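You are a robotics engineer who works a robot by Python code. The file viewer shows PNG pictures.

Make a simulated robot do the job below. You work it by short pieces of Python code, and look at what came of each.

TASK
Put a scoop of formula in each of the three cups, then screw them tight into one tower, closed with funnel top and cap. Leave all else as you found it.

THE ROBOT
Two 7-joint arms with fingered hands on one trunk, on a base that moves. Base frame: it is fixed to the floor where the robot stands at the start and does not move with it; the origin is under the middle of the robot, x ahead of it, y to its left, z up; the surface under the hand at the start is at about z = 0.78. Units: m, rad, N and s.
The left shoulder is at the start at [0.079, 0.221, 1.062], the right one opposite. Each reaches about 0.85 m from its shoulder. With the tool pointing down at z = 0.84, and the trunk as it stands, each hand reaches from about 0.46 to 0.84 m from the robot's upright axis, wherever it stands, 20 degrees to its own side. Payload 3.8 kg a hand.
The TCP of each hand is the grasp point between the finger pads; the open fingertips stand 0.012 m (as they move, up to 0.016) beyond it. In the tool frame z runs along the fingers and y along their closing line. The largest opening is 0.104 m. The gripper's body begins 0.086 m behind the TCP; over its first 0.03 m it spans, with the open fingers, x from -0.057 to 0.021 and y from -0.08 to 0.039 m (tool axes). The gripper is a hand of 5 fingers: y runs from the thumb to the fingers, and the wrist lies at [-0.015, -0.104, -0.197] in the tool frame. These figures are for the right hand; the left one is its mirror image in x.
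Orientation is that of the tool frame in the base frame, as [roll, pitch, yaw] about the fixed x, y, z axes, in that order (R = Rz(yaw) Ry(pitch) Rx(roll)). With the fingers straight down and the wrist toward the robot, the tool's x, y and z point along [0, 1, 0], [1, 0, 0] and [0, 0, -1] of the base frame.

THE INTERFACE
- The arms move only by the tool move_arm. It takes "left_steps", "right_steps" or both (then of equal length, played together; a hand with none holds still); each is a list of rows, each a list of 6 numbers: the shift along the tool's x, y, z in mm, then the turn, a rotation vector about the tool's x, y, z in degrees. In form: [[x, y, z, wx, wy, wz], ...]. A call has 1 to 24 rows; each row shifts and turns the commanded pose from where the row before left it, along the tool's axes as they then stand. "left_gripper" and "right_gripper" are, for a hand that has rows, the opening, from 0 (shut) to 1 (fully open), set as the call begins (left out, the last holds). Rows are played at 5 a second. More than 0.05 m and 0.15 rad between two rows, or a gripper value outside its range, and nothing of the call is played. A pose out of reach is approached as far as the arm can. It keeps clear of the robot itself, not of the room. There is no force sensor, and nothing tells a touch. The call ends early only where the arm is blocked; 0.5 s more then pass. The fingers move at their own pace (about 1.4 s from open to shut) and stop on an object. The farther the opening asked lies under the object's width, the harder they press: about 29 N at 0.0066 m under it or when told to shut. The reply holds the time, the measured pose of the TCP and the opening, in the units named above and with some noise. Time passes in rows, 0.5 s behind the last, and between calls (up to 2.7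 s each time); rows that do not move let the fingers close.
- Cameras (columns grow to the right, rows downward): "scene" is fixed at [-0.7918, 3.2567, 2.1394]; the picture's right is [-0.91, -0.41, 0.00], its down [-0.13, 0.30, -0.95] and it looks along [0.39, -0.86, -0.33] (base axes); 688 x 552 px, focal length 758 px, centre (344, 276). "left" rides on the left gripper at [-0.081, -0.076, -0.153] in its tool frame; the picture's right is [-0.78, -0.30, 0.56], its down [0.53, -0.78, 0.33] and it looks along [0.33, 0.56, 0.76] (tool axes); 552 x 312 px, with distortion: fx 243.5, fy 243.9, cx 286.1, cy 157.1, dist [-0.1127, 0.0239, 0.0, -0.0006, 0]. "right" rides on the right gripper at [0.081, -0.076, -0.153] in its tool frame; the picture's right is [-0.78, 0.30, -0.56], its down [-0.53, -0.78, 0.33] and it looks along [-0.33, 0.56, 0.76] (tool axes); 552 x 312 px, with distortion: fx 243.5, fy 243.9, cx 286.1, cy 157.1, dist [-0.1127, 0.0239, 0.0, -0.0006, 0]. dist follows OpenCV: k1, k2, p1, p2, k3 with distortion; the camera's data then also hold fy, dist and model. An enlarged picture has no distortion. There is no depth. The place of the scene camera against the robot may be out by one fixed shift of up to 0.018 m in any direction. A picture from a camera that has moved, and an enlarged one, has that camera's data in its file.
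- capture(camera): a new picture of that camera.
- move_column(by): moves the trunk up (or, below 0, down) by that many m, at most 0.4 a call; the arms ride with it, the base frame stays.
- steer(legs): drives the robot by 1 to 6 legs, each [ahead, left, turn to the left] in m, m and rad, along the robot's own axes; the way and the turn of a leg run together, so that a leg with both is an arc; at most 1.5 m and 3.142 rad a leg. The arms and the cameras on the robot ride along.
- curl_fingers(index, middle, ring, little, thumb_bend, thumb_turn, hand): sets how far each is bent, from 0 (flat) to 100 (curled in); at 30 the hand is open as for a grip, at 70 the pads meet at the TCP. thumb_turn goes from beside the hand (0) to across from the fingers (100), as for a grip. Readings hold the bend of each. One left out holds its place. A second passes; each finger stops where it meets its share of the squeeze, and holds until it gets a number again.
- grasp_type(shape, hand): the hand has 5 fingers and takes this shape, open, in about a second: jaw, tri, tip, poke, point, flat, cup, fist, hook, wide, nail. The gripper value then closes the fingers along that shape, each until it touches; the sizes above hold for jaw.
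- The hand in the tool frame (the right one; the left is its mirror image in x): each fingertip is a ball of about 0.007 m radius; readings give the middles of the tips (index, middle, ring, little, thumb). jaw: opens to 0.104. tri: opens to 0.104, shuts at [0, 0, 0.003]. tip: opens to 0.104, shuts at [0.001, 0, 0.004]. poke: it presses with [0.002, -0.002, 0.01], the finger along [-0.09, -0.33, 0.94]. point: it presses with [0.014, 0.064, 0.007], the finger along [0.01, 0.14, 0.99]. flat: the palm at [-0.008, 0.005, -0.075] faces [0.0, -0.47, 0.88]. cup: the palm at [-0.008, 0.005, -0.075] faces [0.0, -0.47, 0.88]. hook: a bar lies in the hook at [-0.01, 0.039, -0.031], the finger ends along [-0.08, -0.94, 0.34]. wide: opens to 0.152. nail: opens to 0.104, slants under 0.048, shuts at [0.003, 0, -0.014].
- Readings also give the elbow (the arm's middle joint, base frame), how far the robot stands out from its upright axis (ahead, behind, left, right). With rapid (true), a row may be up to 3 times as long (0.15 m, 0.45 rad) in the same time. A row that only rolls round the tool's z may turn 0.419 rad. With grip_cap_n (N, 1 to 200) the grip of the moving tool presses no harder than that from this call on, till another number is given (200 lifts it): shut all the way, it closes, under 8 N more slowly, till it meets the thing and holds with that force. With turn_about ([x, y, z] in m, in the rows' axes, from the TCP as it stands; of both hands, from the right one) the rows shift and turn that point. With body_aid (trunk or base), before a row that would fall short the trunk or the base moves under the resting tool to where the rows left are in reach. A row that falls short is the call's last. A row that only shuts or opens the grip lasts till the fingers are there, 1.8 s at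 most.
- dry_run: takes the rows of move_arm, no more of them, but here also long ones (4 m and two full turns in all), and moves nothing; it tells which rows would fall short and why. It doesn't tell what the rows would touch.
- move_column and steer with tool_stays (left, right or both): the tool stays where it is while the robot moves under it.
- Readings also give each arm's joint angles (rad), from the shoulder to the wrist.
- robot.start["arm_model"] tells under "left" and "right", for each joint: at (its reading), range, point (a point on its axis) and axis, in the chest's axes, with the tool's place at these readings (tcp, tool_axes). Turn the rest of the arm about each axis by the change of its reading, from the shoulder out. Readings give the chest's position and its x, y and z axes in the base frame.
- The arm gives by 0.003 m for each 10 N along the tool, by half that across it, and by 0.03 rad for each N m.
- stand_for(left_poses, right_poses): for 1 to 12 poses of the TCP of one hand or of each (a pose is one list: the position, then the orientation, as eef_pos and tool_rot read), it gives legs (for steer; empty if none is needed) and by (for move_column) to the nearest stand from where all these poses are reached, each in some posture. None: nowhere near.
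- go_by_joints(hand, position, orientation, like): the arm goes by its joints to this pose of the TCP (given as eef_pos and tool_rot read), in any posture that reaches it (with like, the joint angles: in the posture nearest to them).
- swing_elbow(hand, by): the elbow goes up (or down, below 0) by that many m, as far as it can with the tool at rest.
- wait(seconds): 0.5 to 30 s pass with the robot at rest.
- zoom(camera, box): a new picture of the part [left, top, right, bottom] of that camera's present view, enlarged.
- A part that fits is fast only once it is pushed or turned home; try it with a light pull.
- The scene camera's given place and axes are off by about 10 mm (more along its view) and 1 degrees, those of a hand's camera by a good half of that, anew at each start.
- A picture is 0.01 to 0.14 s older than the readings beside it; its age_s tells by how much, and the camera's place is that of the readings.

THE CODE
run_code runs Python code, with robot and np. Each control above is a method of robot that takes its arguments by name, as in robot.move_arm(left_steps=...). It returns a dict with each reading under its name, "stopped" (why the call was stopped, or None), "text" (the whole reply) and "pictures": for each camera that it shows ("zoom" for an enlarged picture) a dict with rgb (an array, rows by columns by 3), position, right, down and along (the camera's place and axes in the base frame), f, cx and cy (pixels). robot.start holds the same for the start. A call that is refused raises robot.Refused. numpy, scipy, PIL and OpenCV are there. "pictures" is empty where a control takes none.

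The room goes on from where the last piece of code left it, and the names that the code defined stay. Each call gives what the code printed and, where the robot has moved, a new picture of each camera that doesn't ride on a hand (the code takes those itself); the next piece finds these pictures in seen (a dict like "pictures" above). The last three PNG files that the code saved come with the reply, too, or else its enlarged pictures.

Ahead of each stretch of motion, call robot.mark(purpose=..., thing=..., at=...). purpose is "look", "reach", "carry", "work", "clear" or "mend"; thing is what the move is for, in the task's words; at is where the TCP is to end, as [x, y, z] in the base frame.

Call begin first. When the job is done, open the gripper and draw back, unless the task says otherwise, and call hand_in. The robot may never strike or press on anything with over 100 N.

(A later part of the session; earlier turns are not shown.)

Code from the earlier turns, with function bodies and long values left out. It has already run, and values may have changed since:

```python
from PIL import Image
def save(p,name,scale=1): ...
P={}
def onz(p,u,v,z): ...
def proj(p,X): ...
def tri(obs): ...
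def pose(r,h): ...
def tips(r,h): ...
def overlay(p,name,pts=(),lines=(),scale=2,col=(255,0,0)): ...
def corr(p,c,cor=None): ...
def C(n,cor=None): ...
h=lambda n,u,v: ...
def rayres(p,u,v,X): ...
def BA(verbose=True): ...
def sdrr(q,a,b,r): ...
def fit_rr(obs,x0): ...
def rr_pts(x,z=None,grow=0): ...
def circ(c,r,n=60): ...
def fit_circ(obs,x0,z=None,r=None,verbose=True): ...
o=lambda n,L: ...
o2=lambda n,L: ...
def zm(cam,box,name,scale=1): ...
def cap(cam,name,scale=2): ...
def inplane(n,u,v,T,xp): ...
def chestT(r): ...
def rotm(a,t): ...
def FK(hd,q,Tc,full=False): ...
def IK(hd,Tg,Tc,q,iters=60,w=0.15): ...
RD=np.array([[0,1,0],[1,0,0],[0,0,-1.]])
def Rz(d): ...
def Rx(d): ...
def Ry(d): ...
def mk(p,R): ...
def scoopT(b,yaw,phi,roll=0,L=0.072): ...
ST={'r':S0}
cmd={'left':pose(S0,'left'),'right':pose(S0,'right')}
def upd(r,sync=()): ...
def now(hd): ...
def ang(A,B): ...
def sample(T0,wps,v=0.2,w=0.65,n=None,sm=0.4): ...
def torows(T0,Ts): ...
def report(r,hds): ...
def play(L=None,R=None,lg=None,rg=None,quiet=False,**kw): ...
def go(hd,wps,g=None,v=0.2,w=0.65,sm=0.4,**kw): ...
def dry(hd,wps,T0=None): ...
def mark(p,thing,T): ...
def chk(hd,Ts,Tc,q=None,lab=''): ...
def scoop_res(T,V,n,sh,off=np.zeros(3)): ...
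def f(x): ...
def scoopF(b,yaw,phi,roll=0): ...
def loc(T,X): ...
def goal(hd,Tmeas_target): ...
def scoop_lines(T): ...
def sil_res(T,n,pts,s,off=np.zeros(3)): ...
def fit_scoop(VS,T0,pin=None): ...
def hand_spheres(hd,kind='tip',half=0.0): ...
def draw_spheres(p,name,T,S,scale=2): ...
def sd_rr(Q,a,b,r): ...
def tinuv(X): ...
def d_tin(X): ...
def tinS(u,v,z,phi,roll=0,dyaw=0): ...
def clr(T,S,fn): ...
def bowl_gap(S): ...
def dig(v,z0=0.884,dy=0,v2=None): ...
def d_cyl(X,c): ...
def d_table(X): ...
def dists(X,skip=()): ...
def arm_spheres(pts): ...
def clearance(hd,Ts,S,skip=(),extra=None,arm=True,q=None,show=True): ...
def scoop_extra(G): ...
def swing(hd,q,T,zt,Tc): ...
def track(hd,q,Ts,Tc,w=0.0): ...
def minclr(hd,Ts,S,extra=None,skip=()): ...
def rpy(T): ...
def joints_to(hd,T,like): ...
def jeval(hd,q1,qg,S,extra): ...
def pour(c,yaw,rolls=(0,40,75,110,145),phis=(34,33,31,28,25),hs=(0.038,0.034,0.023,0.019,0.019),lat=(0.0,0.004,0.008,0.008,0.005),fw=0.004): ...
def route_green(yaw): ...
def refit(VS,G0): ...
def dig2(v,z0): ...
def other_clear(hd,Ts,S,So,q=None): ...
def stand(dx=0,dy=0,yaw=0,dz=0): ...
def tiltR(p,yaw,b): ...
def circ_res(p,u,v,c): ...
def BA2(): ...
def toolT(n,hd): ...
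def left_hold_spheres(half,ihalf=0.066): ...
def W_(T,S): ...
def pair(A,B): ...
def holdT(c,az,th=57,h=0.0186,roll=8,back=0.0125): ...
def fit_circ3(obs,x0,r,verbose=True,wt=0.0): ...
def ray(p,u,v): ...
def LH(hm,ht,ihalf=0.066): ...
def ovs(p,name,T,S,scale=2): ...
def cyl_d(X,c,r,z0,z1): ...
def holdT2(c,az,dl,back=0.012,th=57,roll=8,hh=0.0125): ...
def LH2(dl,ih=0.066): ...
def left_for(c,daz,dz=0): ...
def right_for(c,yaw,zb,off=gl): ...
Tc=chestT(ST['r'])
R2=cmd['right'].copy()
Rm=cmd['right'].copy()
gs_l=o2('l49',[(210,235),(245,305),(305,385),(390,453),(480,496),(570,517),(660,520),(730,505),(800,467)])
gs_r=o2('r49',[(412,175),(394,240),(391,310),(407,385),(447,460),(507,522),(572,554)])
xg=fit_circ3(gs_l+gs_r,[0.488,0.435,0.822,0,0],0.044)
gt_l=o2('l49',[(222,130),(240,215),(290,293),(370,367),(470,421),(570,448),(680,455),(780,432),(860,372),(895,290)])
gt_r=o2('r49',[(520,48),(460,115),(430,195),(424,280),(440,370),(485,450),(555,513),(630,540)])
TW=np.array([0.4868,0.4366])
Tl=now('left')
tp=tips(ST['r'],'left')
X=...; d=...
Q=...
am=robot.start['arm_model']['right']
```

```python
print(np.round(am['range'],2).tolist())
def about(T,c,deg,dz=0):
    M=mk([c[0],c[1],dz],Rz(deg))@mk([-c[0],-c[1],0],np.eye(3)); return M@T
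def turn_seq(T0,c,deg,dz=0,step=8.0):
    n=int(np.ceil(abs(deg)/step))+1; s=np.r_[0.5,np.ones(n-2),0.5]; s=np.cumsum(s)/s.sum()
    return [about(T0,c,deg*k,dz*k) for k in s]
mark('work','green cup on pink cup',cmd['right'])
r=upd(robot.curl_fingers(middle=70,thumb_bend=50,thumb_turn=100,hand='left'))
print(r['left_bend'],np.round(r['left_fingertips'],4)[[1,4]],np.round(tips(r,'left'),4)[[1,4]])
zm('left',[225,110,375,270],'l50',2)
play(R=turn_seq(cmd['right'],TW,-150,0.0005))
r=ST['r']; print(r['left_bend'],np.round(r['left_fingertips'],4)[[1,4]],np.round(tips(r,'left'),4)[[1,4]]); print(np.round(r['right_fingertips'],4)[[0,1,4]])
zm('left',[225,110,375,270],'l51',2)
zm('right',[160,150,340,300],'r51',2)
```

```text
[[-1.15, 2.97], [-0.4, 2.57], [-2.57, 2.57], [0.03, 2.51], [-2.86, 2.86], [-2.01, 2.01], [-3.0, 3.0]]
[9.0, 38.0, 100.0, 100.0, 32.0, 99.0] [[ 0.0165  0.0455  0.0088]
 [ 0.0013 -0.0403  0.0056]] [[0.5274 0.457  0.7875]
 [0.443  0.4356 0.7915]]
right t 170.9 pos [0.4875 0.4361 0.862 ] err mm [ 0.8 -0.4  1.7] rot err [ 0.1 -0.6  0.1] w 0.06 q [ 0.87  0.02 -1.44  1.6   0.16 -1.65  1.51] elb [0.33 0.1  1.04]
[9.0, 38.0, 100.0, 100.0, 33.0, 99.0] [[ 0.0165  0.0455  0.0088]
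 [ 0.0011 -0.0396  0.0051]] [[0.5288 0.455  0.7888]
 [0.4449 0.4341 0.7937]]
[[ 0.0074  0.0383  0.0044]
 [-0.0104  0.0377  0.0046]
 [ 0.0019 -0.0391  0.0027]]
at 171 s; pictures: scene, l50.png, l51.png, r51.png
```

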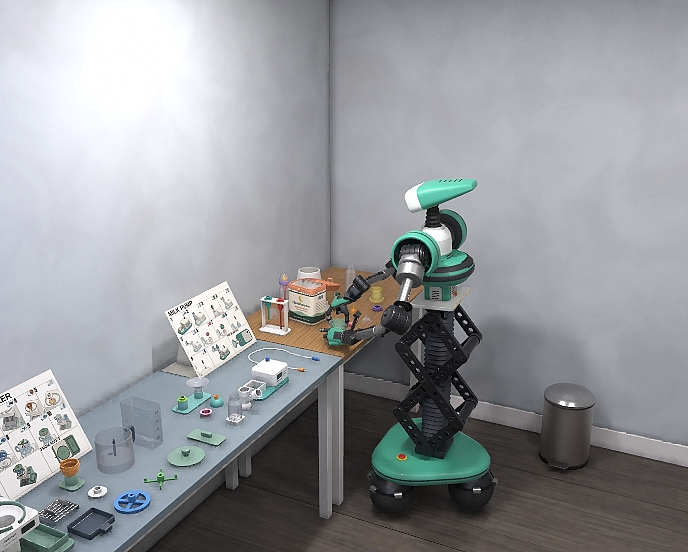

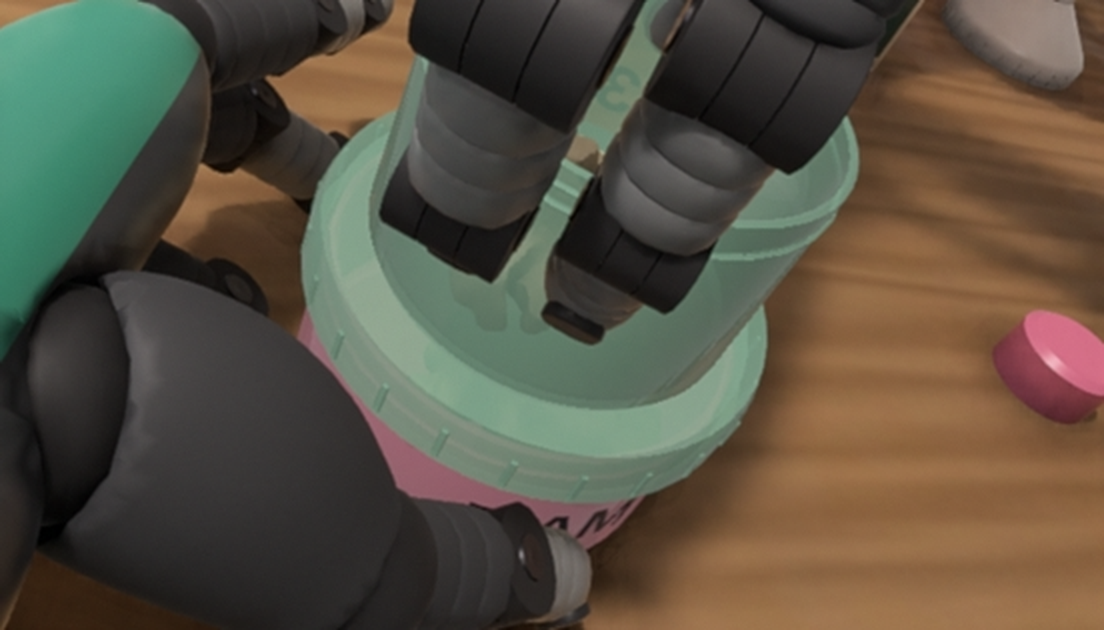

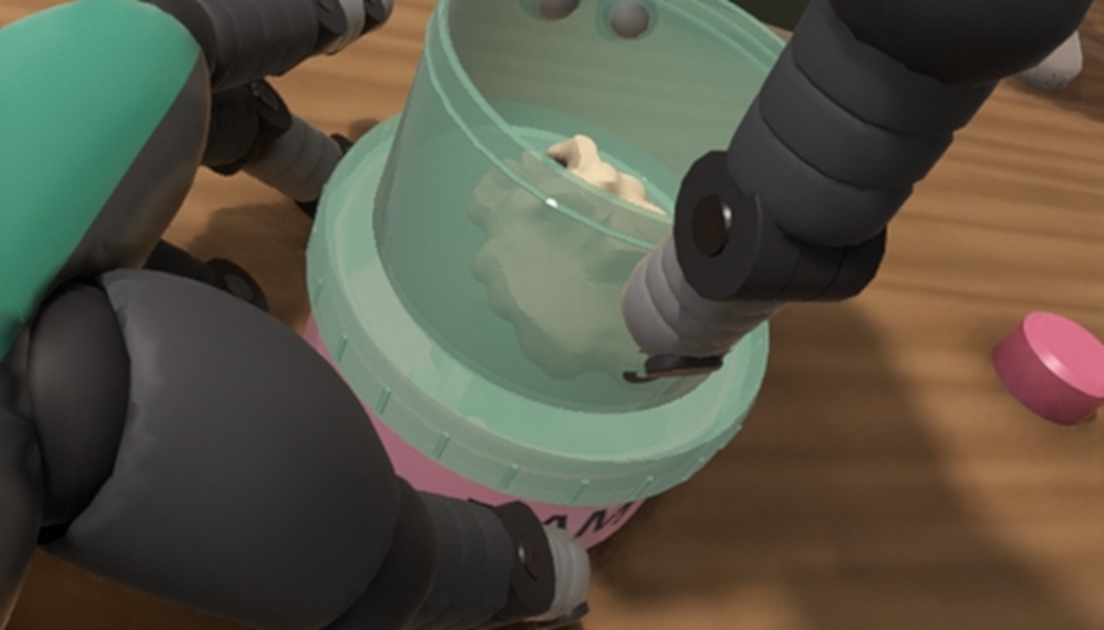

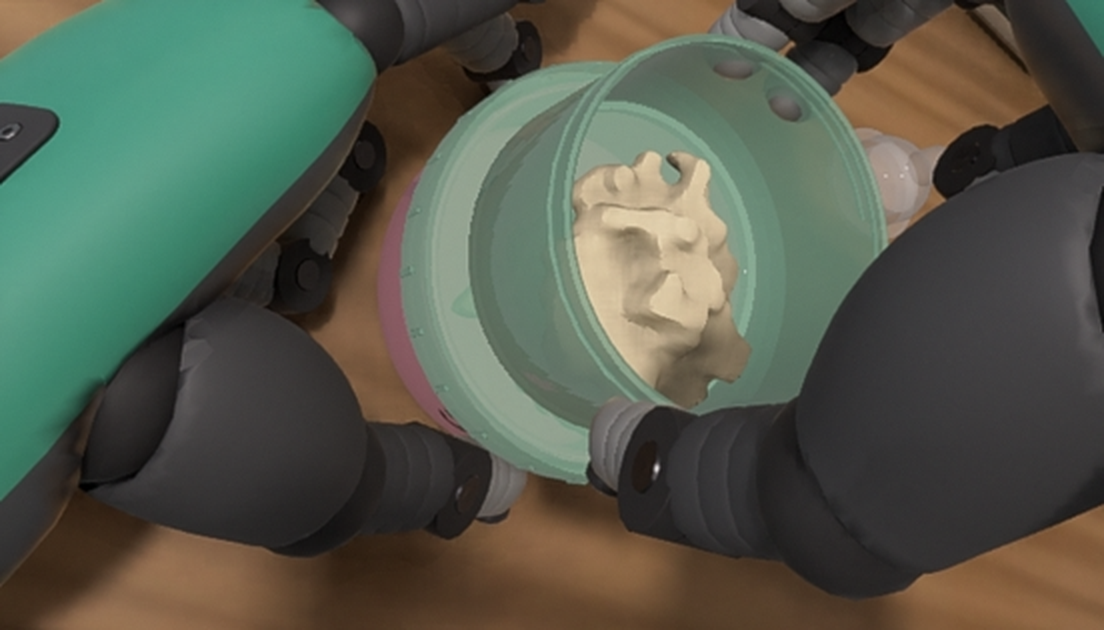

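```python
def vert(c,yaw,z): return mk([c[0],c[1],z],Rz(yaw)@RD)
def back_seq(T0,c,y0,y1,z1,lift=0.016):
    z0=T0[2,3]; s=[T0.copy()]
    a=[4,8,8]; mid=(y1-y0)-2*sum(a); n=int(np.ceil(mid/18.0)); y=y0
    for da,k in zip(a,(0.35,0.8,1.0)): y+=da; s.append(vert(c,y,z0+lift*k))
    for i in range(n): y+=mid/n; s.append(vert(c,y,z0+lift))
    for da,k in zip(a[::-1],(0.25,0.7,1.0)): y+=da; s.append(vert(c,y,z0+lift+(z1-z0-lift)*k))
    return s
def regrip(c,y0,y1,z1,g,capn,lift=0.016):
    s=back_seq(cmd['right'],c,y0,y1,z1,lift)
    play(R=[s[0]]+s,rg=g,quiet=True)
    return play(R=[cmd['right']],rg=0.0,grip_cap_n=capn)
mark('work','green cup on pink cup',vert(TW,145,0.861))
regrip(TW,-5,145,0.861,0.80,20)
r=ST['r']; print(np.round(r['left_fingertips'],4)[[1,4]]); print(np.round(r['right_fingertips'],4)[[0,1,4]])
zm('left',[225,110,375,270],'l52',2)
zm('right',[160,150,340,300],'r52',2)
```

```text
right t 177.1 pos [0.4868 0.4372 0.8608] err mm [ 0.   0.6 -0.2] rot err [0.1 0.1 0.1] w 0.0633 q [ 1.18 -0.1  -1.45  0.87  1.78 -1.44 -1.66] elb [0.38 0.14 1.12]
[[ 0.0162  0.047   0.0094]
 [ 0.0053 -0.0389  0.0036]]
[[ 0.0089  0.0316  0.004 ]
 [-0.0089  0.0323  0.0039]
 [ 0.0002 -0.0451  0.0031]]
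at 177 s; pictures: scene, l52.png, r52.png
```

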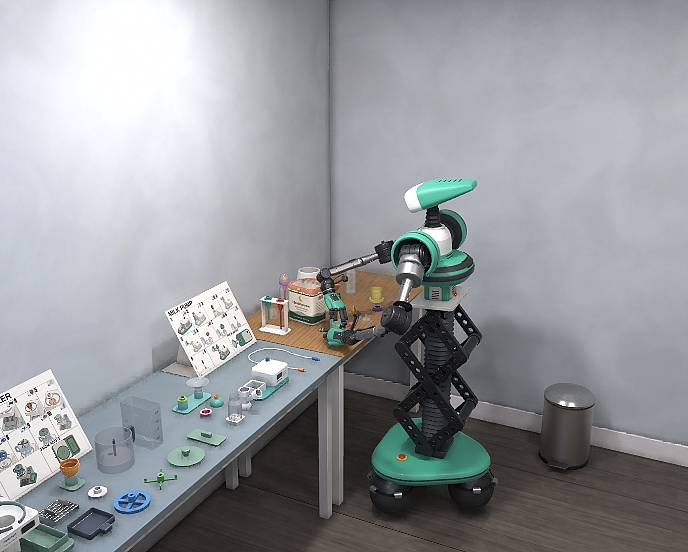

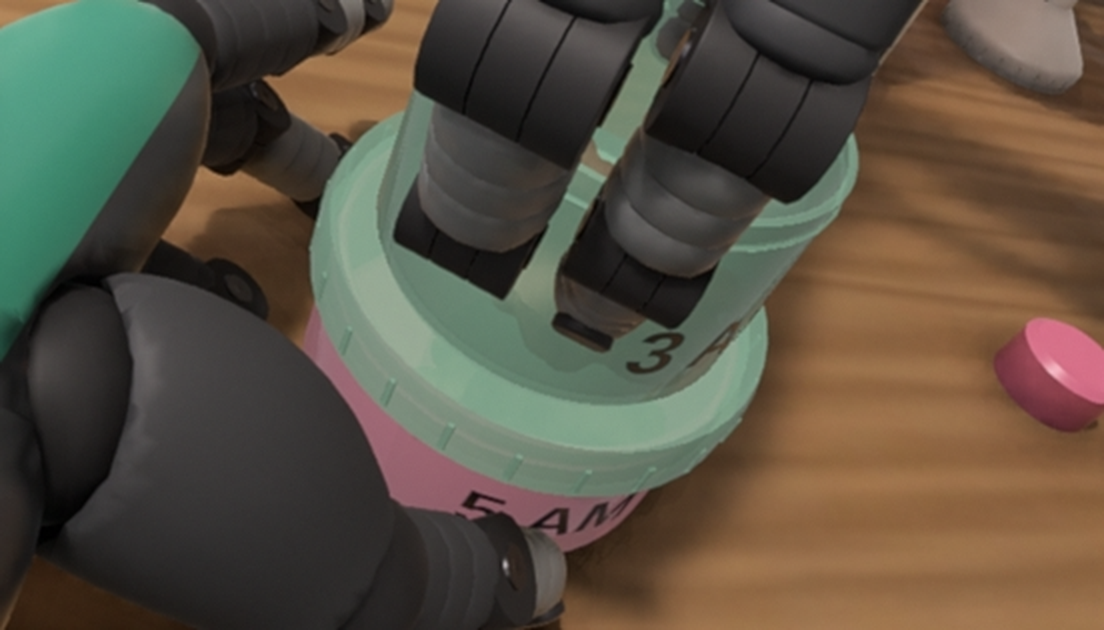

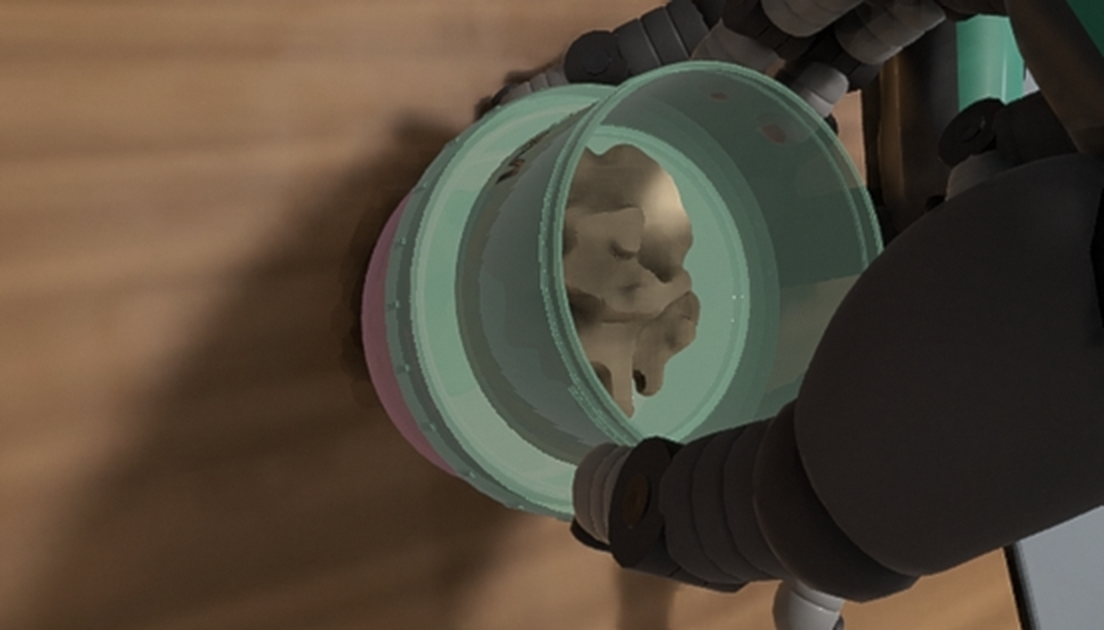

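```python
gs_l=o2('l52',[(315,300),(345,360),(385,410),(440,455),(510,484),(580,497),(650,490),(710,458)])
gs_r=o2('r52',[(408,198),(390,250),(386,310),(400,375),(432,440),(480,488),(530,511)])
xg=fit_circ3(gs_l+gs_r,[0.488,0.435,0.815,0,0],0.044)
gr_r=o2('r52',[(700,60),(640,75),(585,122),(548,195),(540,270),(557,340),(600,405),(770,76),(830,125),(868,195),(880,245)])
xr=fit_circ3(gr_r,[0.488,0.435,0.87,0,0],0.035,wt=100)
pb=[h('r52',u,v)+(0,0.0388) for u,v in [(395,212),(372,255),(362,310),(370,370),(400,430),(440,465)]]
fit_circ([q[:3] for q in pb],[0.488,0.435,0.78,0.0388],z=0.78,r=0.0388)
tp=tips(ST['r'],'left'); m=(tp[1,:2]+tp[4,:2])/2; print(tp[[1,4]],(xg[:2]-m)@np.array([0.259,-0.966]),np.linalg.norm(tp[1]-tp[4]))
tp=tips(ST['r'],'right'); print(((tp[0]+tp[1])/2+tp[4])/2)
```

```text
[0.492  0.4338 0.8144] tilt deg [-2.3 -1. ] [ 0.6 -0.3 -0.2  0.2 -0.1  0.1  0.2  0.3 -0.1  0.  -0.  -0.3 -0.   0.3  0.3 -0.  -0. ]
[0.4931 0.4316 0.8716] tilt deg [0.1 0.1] [-0.3 -0.5 -0.5  0.3  0.7  0.4 -0.7  0.3  0.6  0.1 -0.5  0.1  0.1]
[0.4923 0.434  0.78   0.0388] [ 0.2  0.1 -0.1 -0.3  0.   0.2]
[[0.5313 0.4555 0.7885]
 [0.4462 0.4385 0.7904]] 0.013571234735135112 0.08678283240364999
[0.4921 0.4334 0.8573]
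at 177 s; pictures: none, as the robot has not moved
```

```python
TW=np.array([0.4922,0.4333])
mark('work','green cup on pink cup',about(cmd['right'],TW,-150,-0.002))
play(R=turn_seq(cmd['right'],TW,-150,-0.0022))
r=ST['r']; print(r['left_bend'],np.round(r['left_fingertips'],4)[[1,4]],np.round(tips(r,'left'),4)[[1,4]]); print(np.round(r['right_fingertips'],4)[[0,1,4]])
zm('left',[225,110,375,270],'l53',2)
zm('right',[160,150,340,300],'r53',2)
```

```text
right t 181.7 pos [0.4986 0.4323 0.8595] err mm [ 0.1 -0.8  0.7] rot err [ 0.2 -0.2  0.3] w 0.0609 q [ 0.92  0.04 -1.47  1.58  0.22 -1.61  1.53] elb [0.34 0.1  1.05]
[9.0, 38.0, 100.0, 100.0, 52.0, 100.0] [[ 0.0157  0.0459  0.0087]
 [ 0.0058 -0.038   0.0036]] [[0.5297 0.4557 0.7893]
 [0.4467 0.4392 0.7903]]
[[ 0.0087  0.0313  0.0036]
 [-0.009   0.0311  0.0038]
 [-0.0002 -0.0459  0.0022]]
at 182 s; pictures: scene, l53.png, r53.png
```

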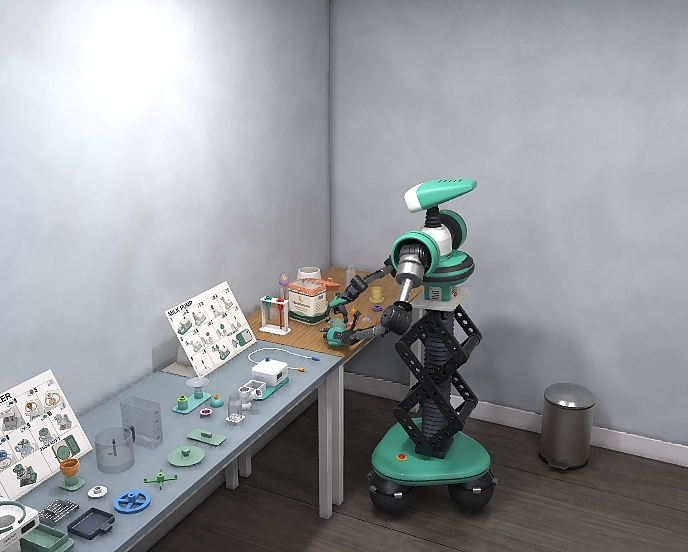

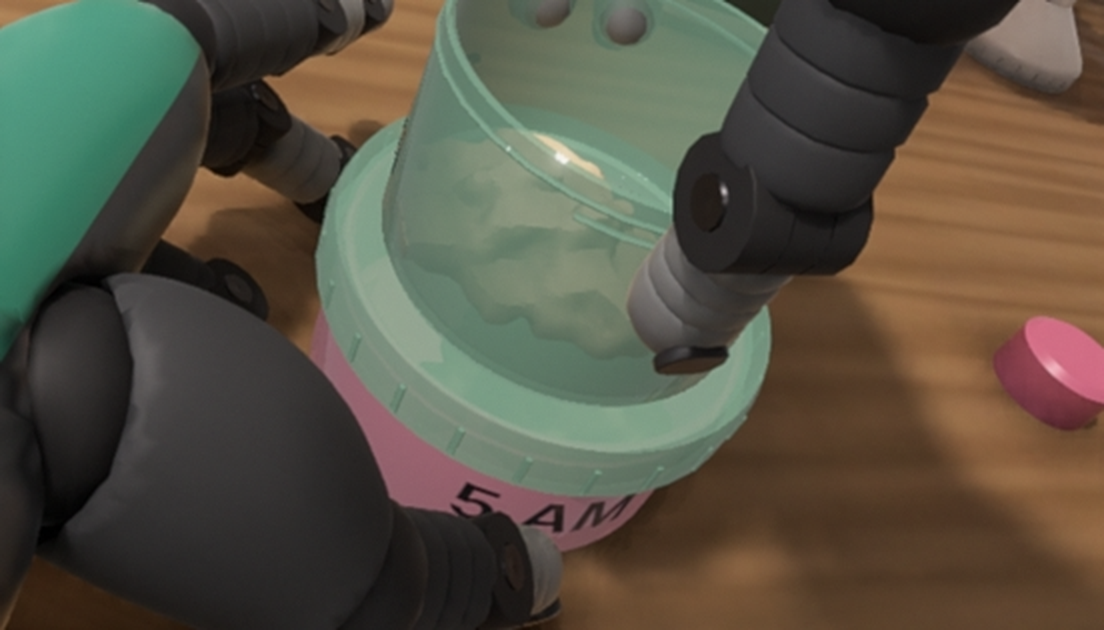

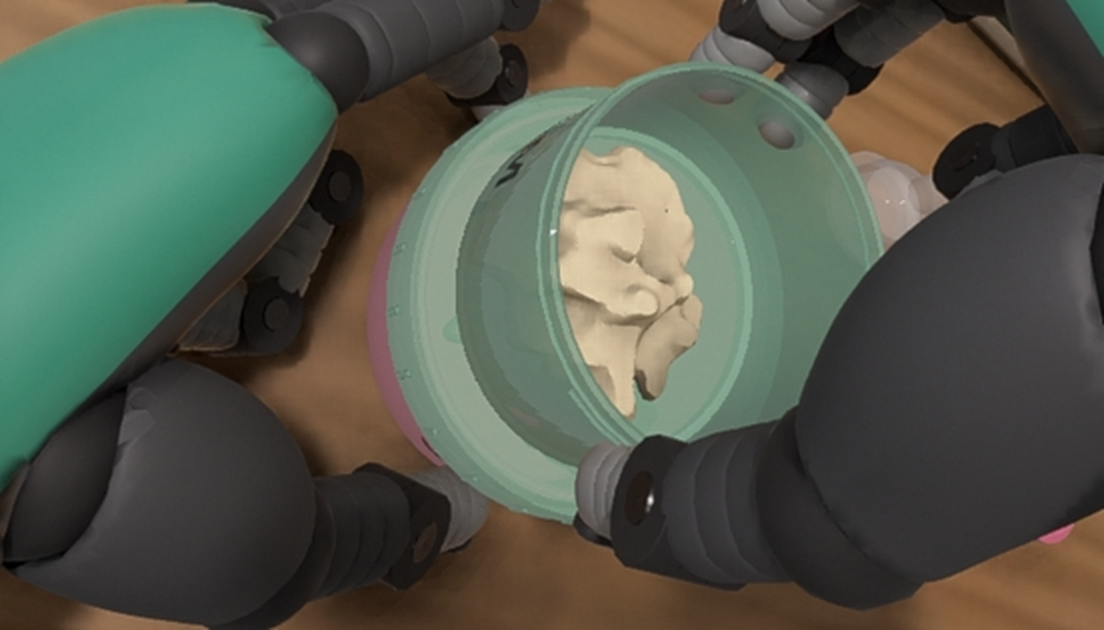

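```python
TW=np.array([0.4930,0.4325])
play(R=turn_seq(cmd['right'],TW,-15,-0.0002,step=5))
r=ST['r']; print(r['left_bend'],np.round(r['left_fingertips'],4)[[1,4]],np.round(tips(r,'left'),4)[[1,4]]); print(np.round(r['right_fingertips'],4)[[0,1,4]])
zm('left',[225,110,375,270],'l54',2)
zm('right',[160,150,340,300],'r54',2)
```

```text
right t 182.9 pos [0.4988 0.4313 0.8585] err mm [ 0.3 -0.4 -0.1] rot err [ 0.1 -0.2  0.4] w 0.0614 q [ 0.93 -0.05 -1.47  1.48  0.22 -1.76  1.74] elb [0.34 0.13 1.06]
[9.0, 38.0, 100.0, 100.0, 52.0, 100.0] [[ 0.0157  0.0459  0.0087]
 [ 0.0058 -0.038   0.0036]] [[0.5297 0.4558 0.7893]
 [0.4467 0.4393 0.7903]]
[[ 0.0084  0.0322  0.0043]
 [-0.009   0.0311  0.0038]
 [ 0.0016 -0.046   0.0032]]
at 183 s; pictures: scene, l54.png, r54.png
```

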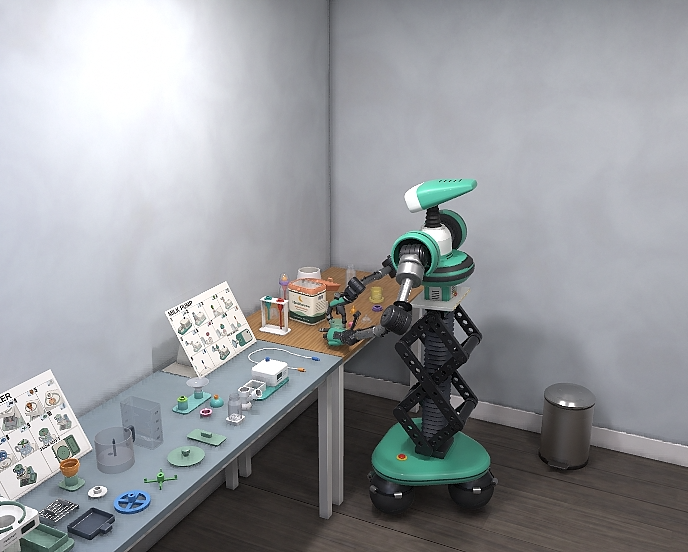

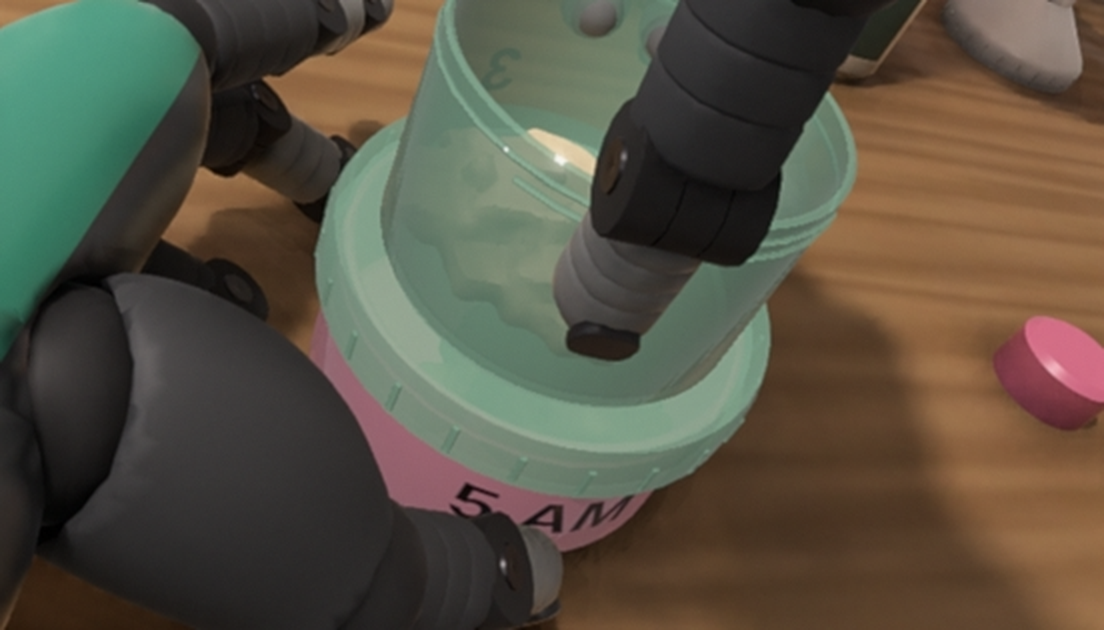

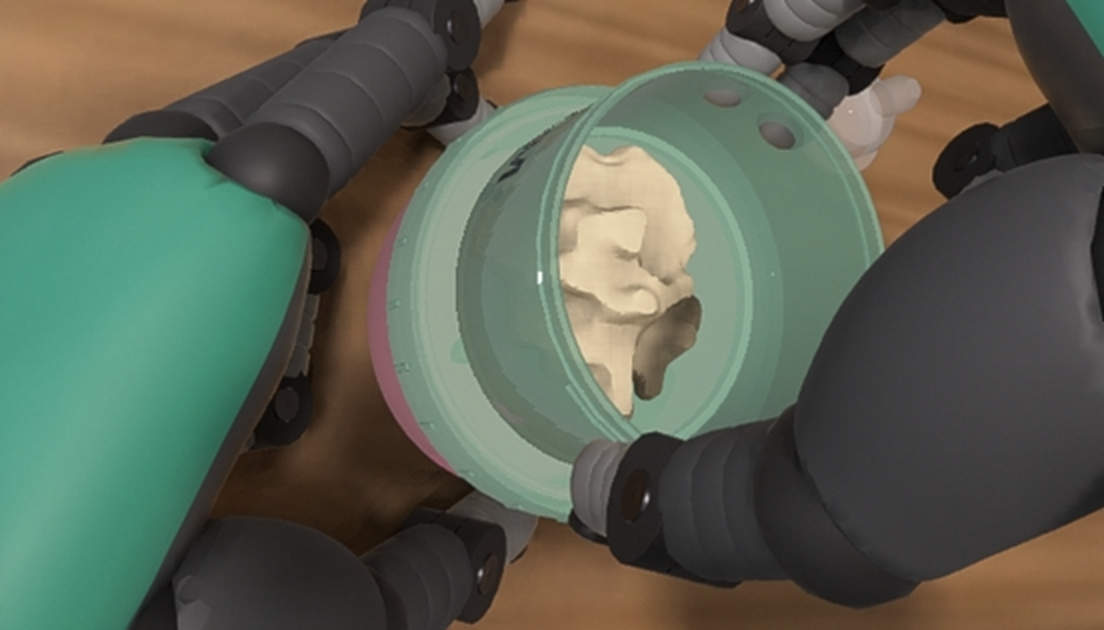

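```python
gs_l=o2('l54',[(322,305),(352,365),(392,415),(447,458),(517,486),(587,498),(657,490),(717,457)])
gs_r=o2('r54',[(408,200),(390,252),(386,312),(400,377),(432,442),(480,490),(530,513)])
xg=fit_circ3(gs_l+gs_r,[0.488,0.435,0.815,0,0],0.044)
xg=fit_circ3(gs_l+gs_r,[0.488,0.435,0.815,0,0],0.044,wt=200)
pb=[h('r54',u,v)+(0,0.0388) for u,v in [(400,212),(378,258),(369,312),(377,372),(407,430),(447,467)]]
fit_circ([q[:3] for q in pb],[0.488,0.435,0.78,0.0388],z=0.78,r=0.0388)
tp=tips(ST['r'],'left'); m=(tp[1,:2]+tp[4,:2])/2; print(tp[[1,4]],(xg[:2]-m)@np.array([0.259,-0.966]),np.linalg.norm(tp[1]-tp[4]))
tp=tips(ST['r'],'right'); print(((tp[0]+tp[1])/2+tp[4])/2)
# exposed pink wall: label top to skirt bottom in the left pictures
ims=[Image.fromarray(P[n]['rgb']).crop((200,200,360,300)).resize((640,400),Image.LANCZOS) for n in ('l50','l51','l52','l54')]
W=Image.new('RGB',(1280,800)); [W.paste(im,((i%2)*640,(i//2)*400)) for i,im in enumerate(ims)]; W.save('cmp.png')
```

```text
[0.4929 0.4301 0.8064] tilt deg [-2.7  3.9] [ 1.3 -0.1  0.   0.4 -0.1 -0.1 -0.1  0.   0.3 -0.1 -0.5 -0.8 -0.3  0.2  0.4 -0.   0. ]
[0.4933 0.4311 0.808 ] tilt deg [-0.  0.] [ 1.5  0.5  0.4  0.4 -0.4 -0.5 -0.2  0.7  0.  -0.1 -0.5 -0.9 -0.5  0.1  0.4 -0.1  0. ]
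[0.4931 0.4314 0.78   0.0388] [ 0.4  0.  -0.2 -0.2 -0.1  0.4]
[[0.5297 0.4558 0.7893]
 [0.4467 0.4393 0.7903]] 0.017243773645076666 0.08463586710136552
[0.4923 0.4343 0.8549]
at 183 s; pictures: cmp.png
```

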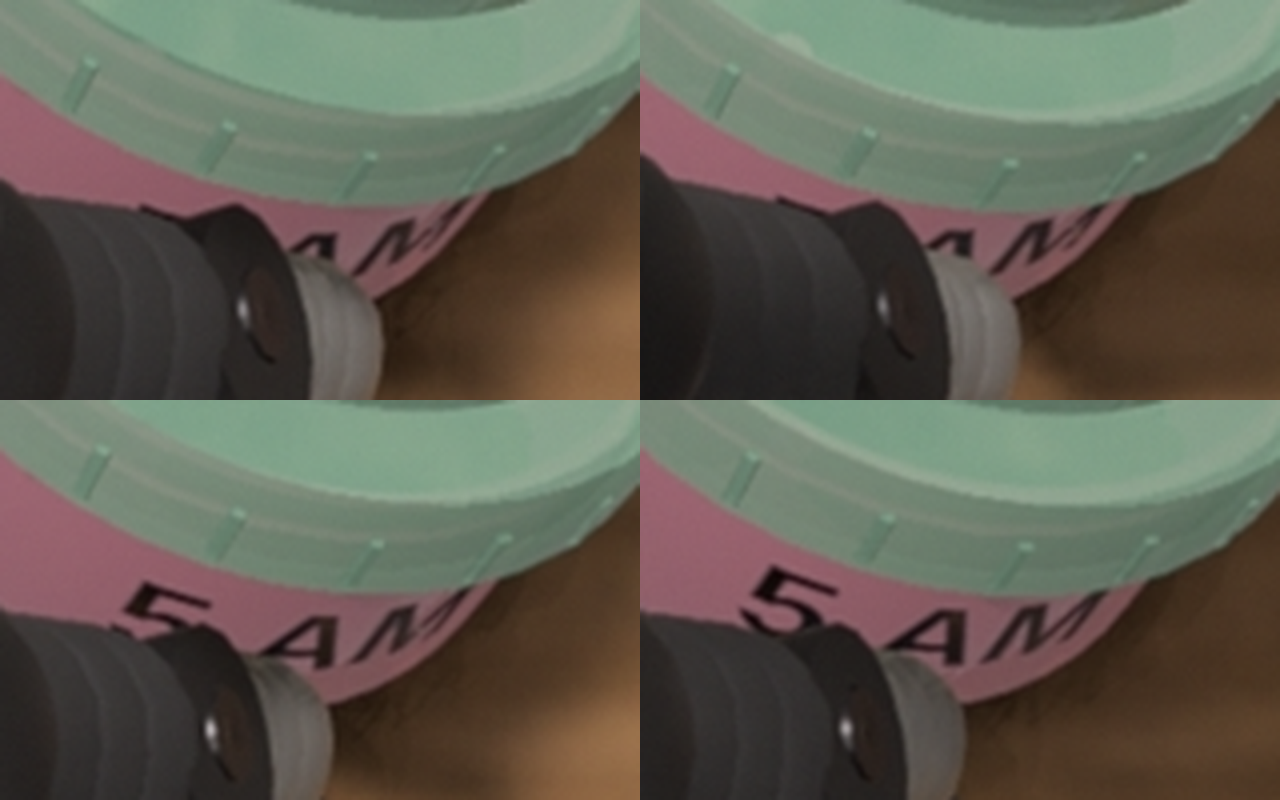

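```python
TW=np.array([0.4931,0.4316])
mark('work','green cup on pink cup',vert(TW,145,0.8595))
r=upd(robot.curl_fingers(middle=36,thumb_bend=37,hand='left'))
L1=holdT2(TW,-75,0.0,0.010); L1[2,3]=0.8003
s=back_seq(cmd['right'],TW,-20,145,0.8595); s=[s[0]]+s
Ls=[cmd['left']]*2+sample(cmd['left'],[goal('left',L1)],v=0.012)
play(L=Ls,R=s,rg=0.80,quiet=True)
play(R=[cmd['right']],rg=0.0,grip_cap_n=22)
r=ST['r']; print(np.round(r['right_fingertips'],4)[[0,1,4]])
tp=tips(r,'right'); c=(((tp[0]+tp[1])/2+tp[4])/2)[:2]; print(c)
tp=tips(r,'left'); m=(tp[1,:2]+tp[4,:2])/2; print(tp[[1,4]],(TW-m)@np.array([0.259,-0.966]),(TW-m)@np.array([0.966,0.259]))
zm('left',[225,110,375,270],'l55',2)
zm('right',[160,150,340,300],'r55',2)
for n in ('l55','r55'): overlay(C(n),n+'.png',[],[circ([TW[0],TW[1],0.78],0.0388),circ([TW[0],TW[1],0.813],0.044)],2)
```

```text
right t 190.1 pos [0.4941 0.4326 0.8576] err mm [ 1.   1.  -1.9] rot err [ 0.1 -0.3  0.2] w 0.0617 q [ 1.22 -0.1  -1.52  0.84  1.86 -1.41 -1.7 ] elb [0.38 0.14 1.13]
[[ 0.0093  0.0388  0.0039]
 [-0.0087  0.0404  0.0046]
 [-0.0002 -0.0385  0.0023]]
[0.4936 0.4329]
[[0.5349 0.4471 0.7889]
 [0.4288 0.4343 0.7887]] 0.011709165951384805 0.008498626896872677
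at 190 s; pictures: scene, l55.png, r55.png
```

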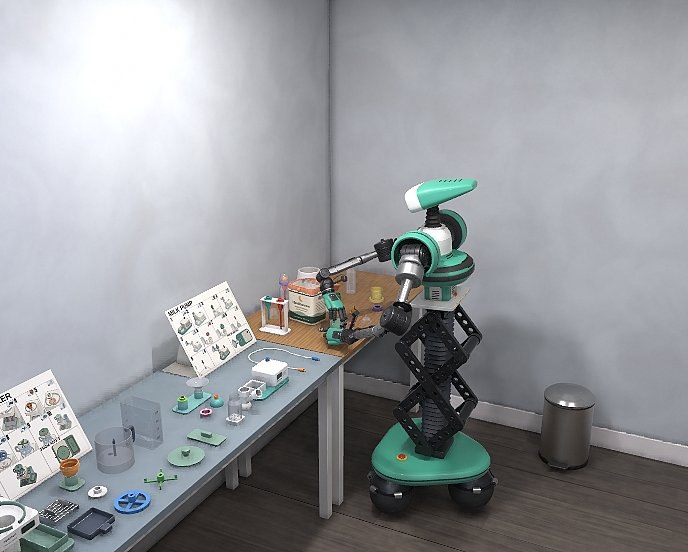

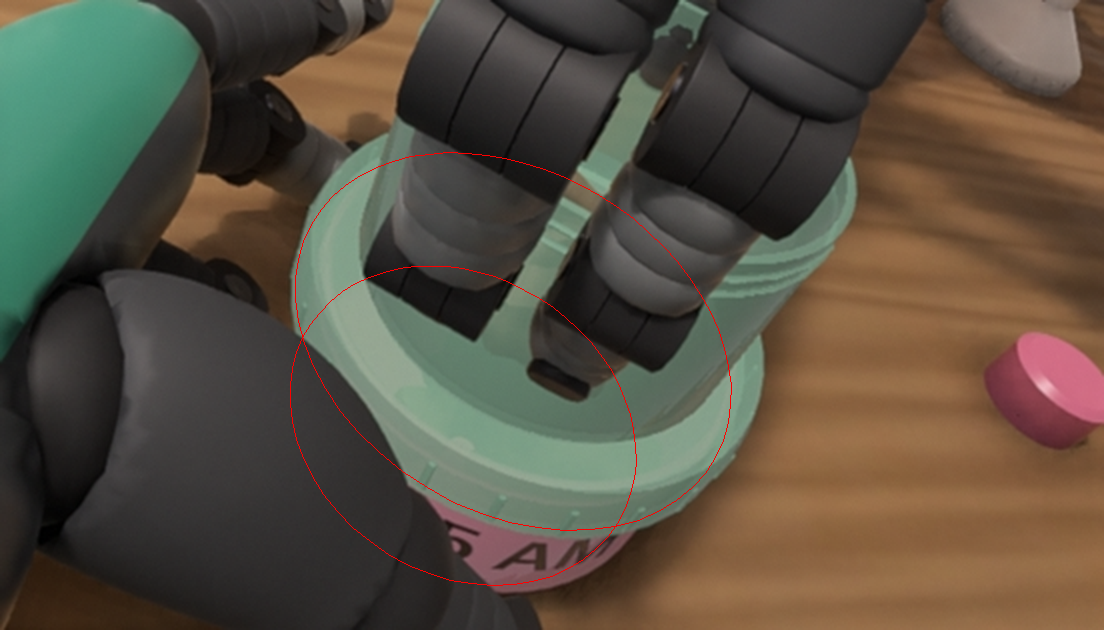

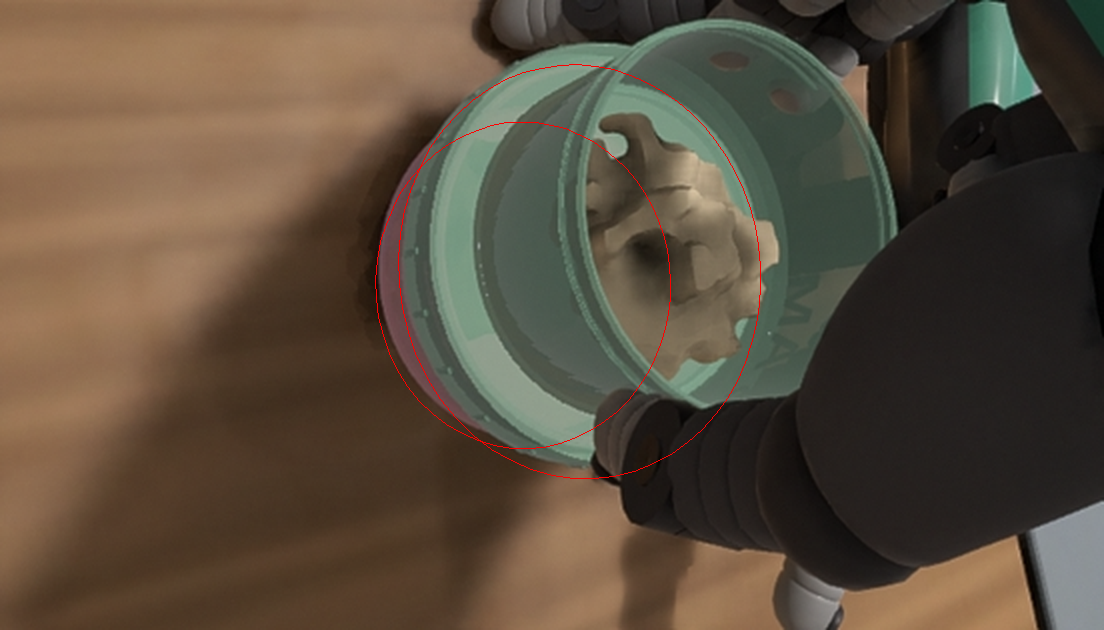

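```python
r=ST['r']; print(r['left_bend'],np.round(r['left_fingertips'],4),now('left')[:3,3],cmd['left'][:3,3],L1[:3,3], np.degrees(ang(now('left'),L1)))
cap('left','l56'); zm('right',[200,120,300,200],'r56',2); zm('scene',[315,310,360,350],'s56',2)
```

```text
[9.0, 38.0, 100.0, 100.0, 28.0, 95.0] [[-0.0086  0.0854 -0.0134]
 [ 0.0139  0.0462  0.011 ]
 [ 0.0253 -0.0101 -0.0617]
 [ 0.0364 -0.0079 -0.0673]
 [ 0.0088 -0.06   -0.0002]] [0.4877 0.4401 0.8019] [0.4894 0.439  0.7975] [0.4893 0.4406 0.8003] 1.0669184187590313
at 190 s; pictures: l56.png, r56.png, s56.png
```

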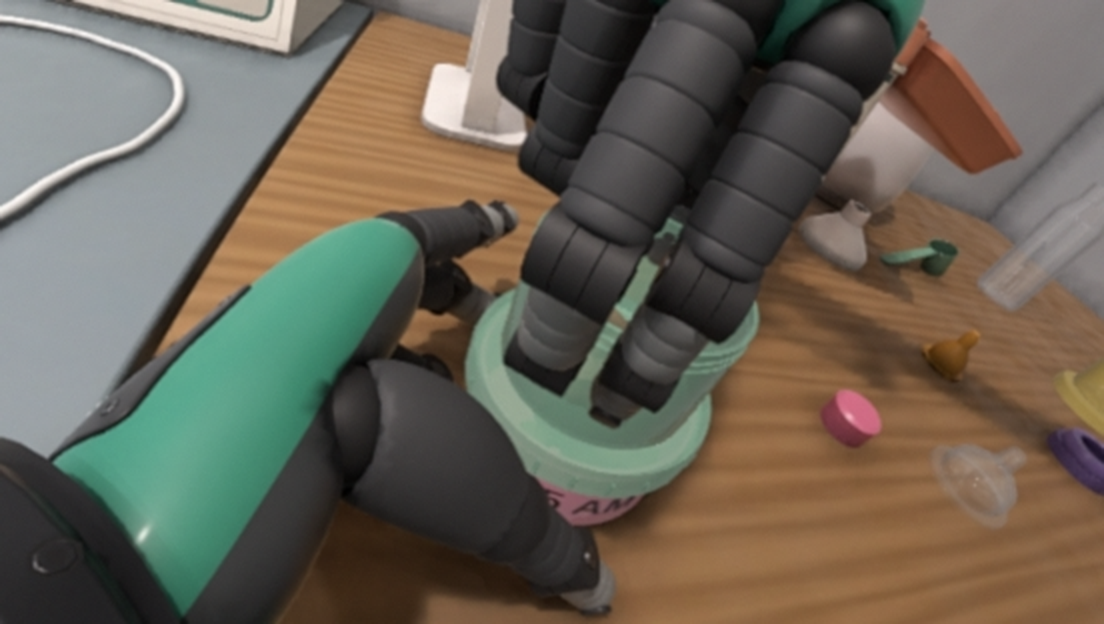

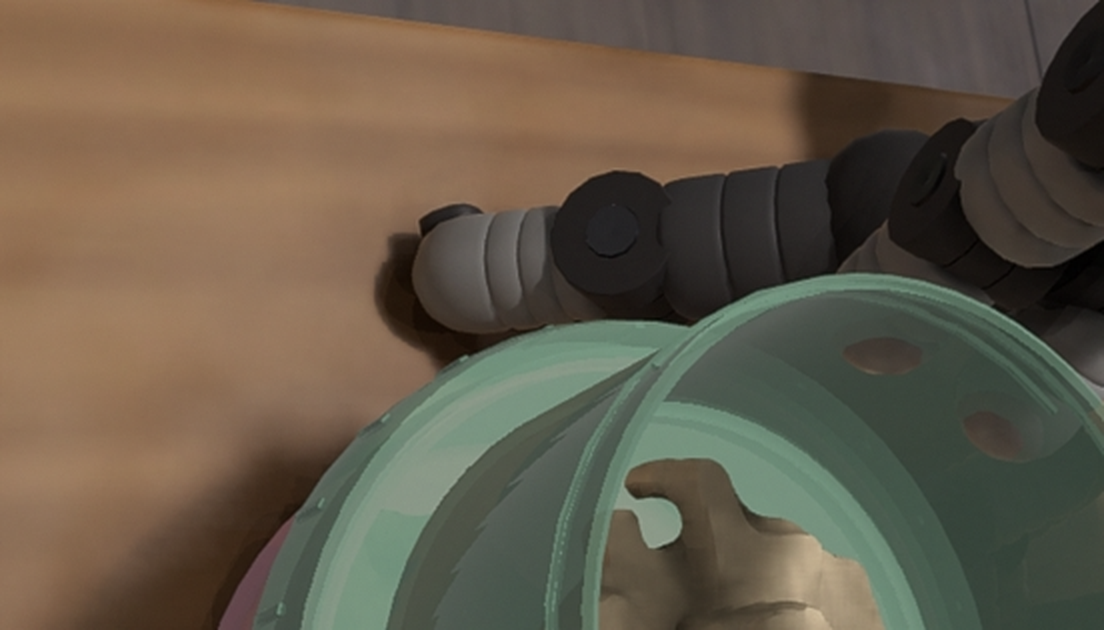

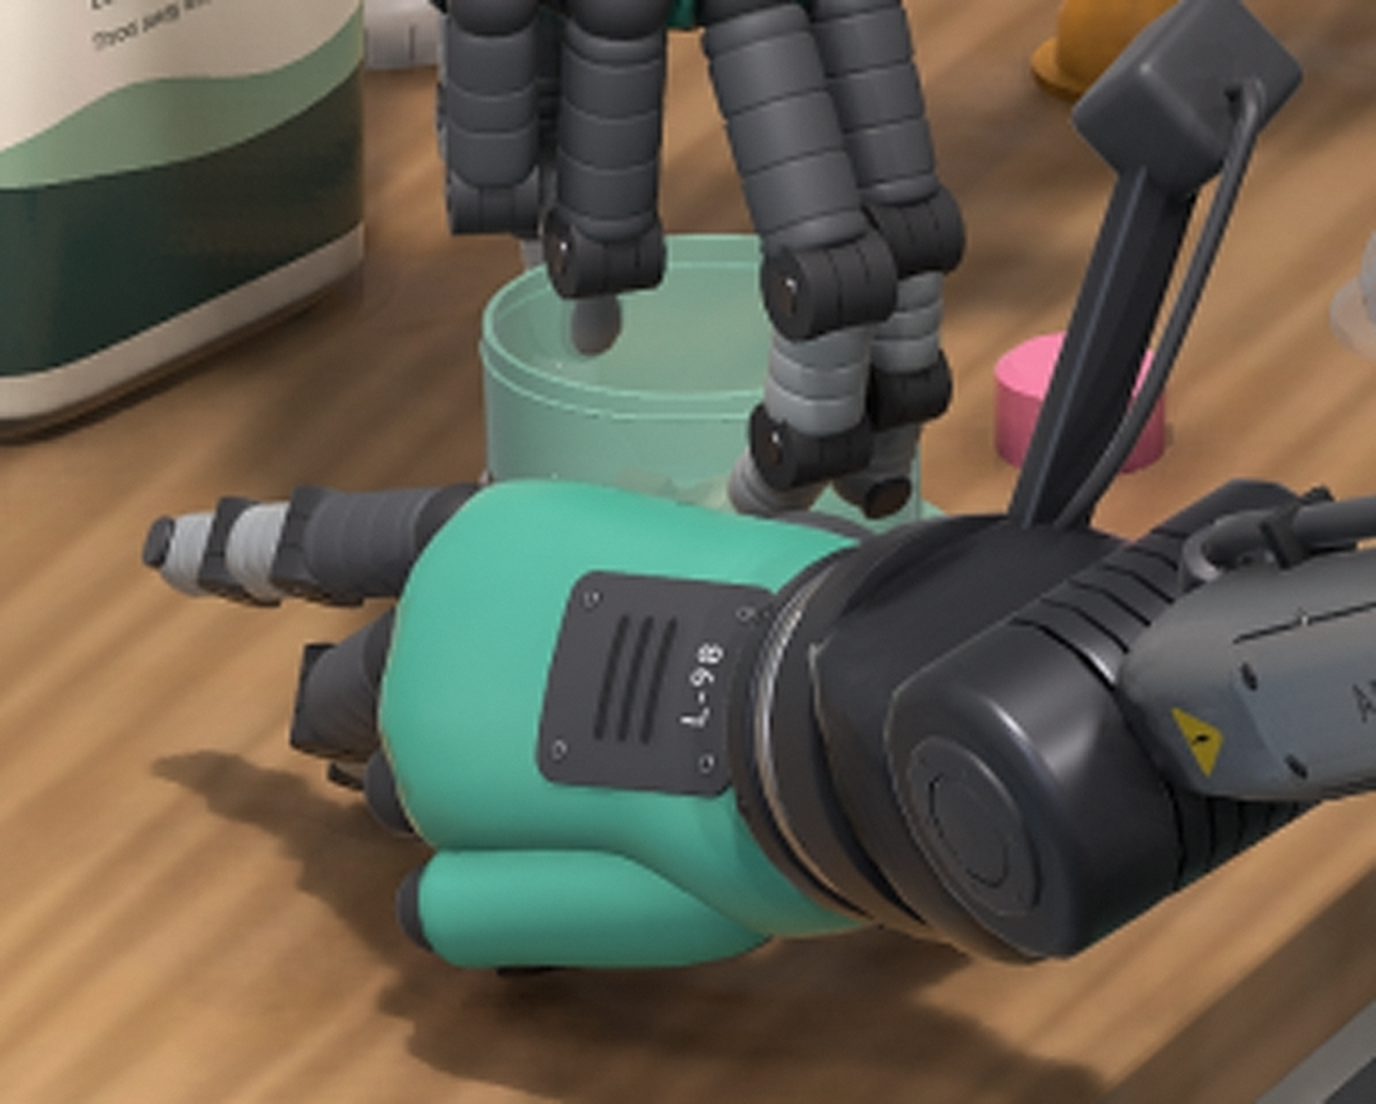

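```python
G=L1.copy(); G[:3,3]=[0.4895,0.4395,0.8018]
mark('mend','pink cup',G)
go('left',[G],v=0.02)
r=ST['r']; print(r['left_bend'],np.round(r['left_fingertips'],4)[[1,4]],np.round(tips(r,'left'),4)[[1,4]])
```

```text
left t 191.4 pos [0.4897 0.44   0.8034] err mm [0.2 0.5 1.6] rot err [-0.2  0.9 -0.1] w 0.1313 q [-0.13  0.92 -0.62  1.82  0.94  0.07  0.82] elb [0.11 0.75 1.05]
[9.0, 36.0, 100.0, 100.0, 29.0, 96.0] [[ 0.017   0.0494  0.0078]
 [ 0.0101 -0.0588 -0.0005]] [[0.5394 0.4521 0.79  ]
 [0.4319 0.4353 0.7893]]
at 191 s; pictures: scene
```

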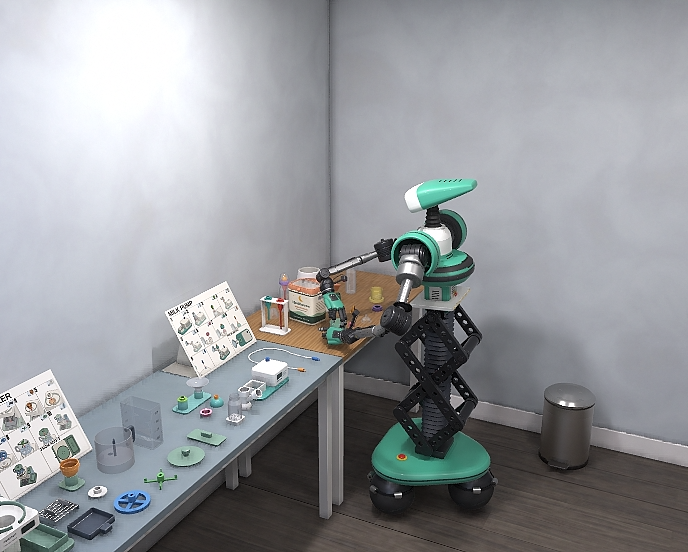

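```python
r=upd(robot.curl_fingers(middle=29,thumb_bend=27,thumb_turn=100,hand='left'))
print(r['left_bend'],np.round(r['left_fingertips'],4)[[1,4]],np.round(tips(r,'left'),4)[[1,4]],now('left')[:3,3],now('right')[:3,3])
cap('left','l57'); zm('right',[200,120,300,200],'r57',2)
```

```text
[9.0, 28.0, 100.0, 100.0, 15.0, 95.0] [[ 0.0116  0.062   0.0035]
 [ 0.0146 -0.0601 -0.0033]] [[0.5507 0.4573 0.7993]
 [0.4299 0.4416 0.788 ]] [0.4896 0.4421 0.8045] [0.4945 0.4322 0.8574]
at 192 s; pictures: scene, l57.png, r57.png
```

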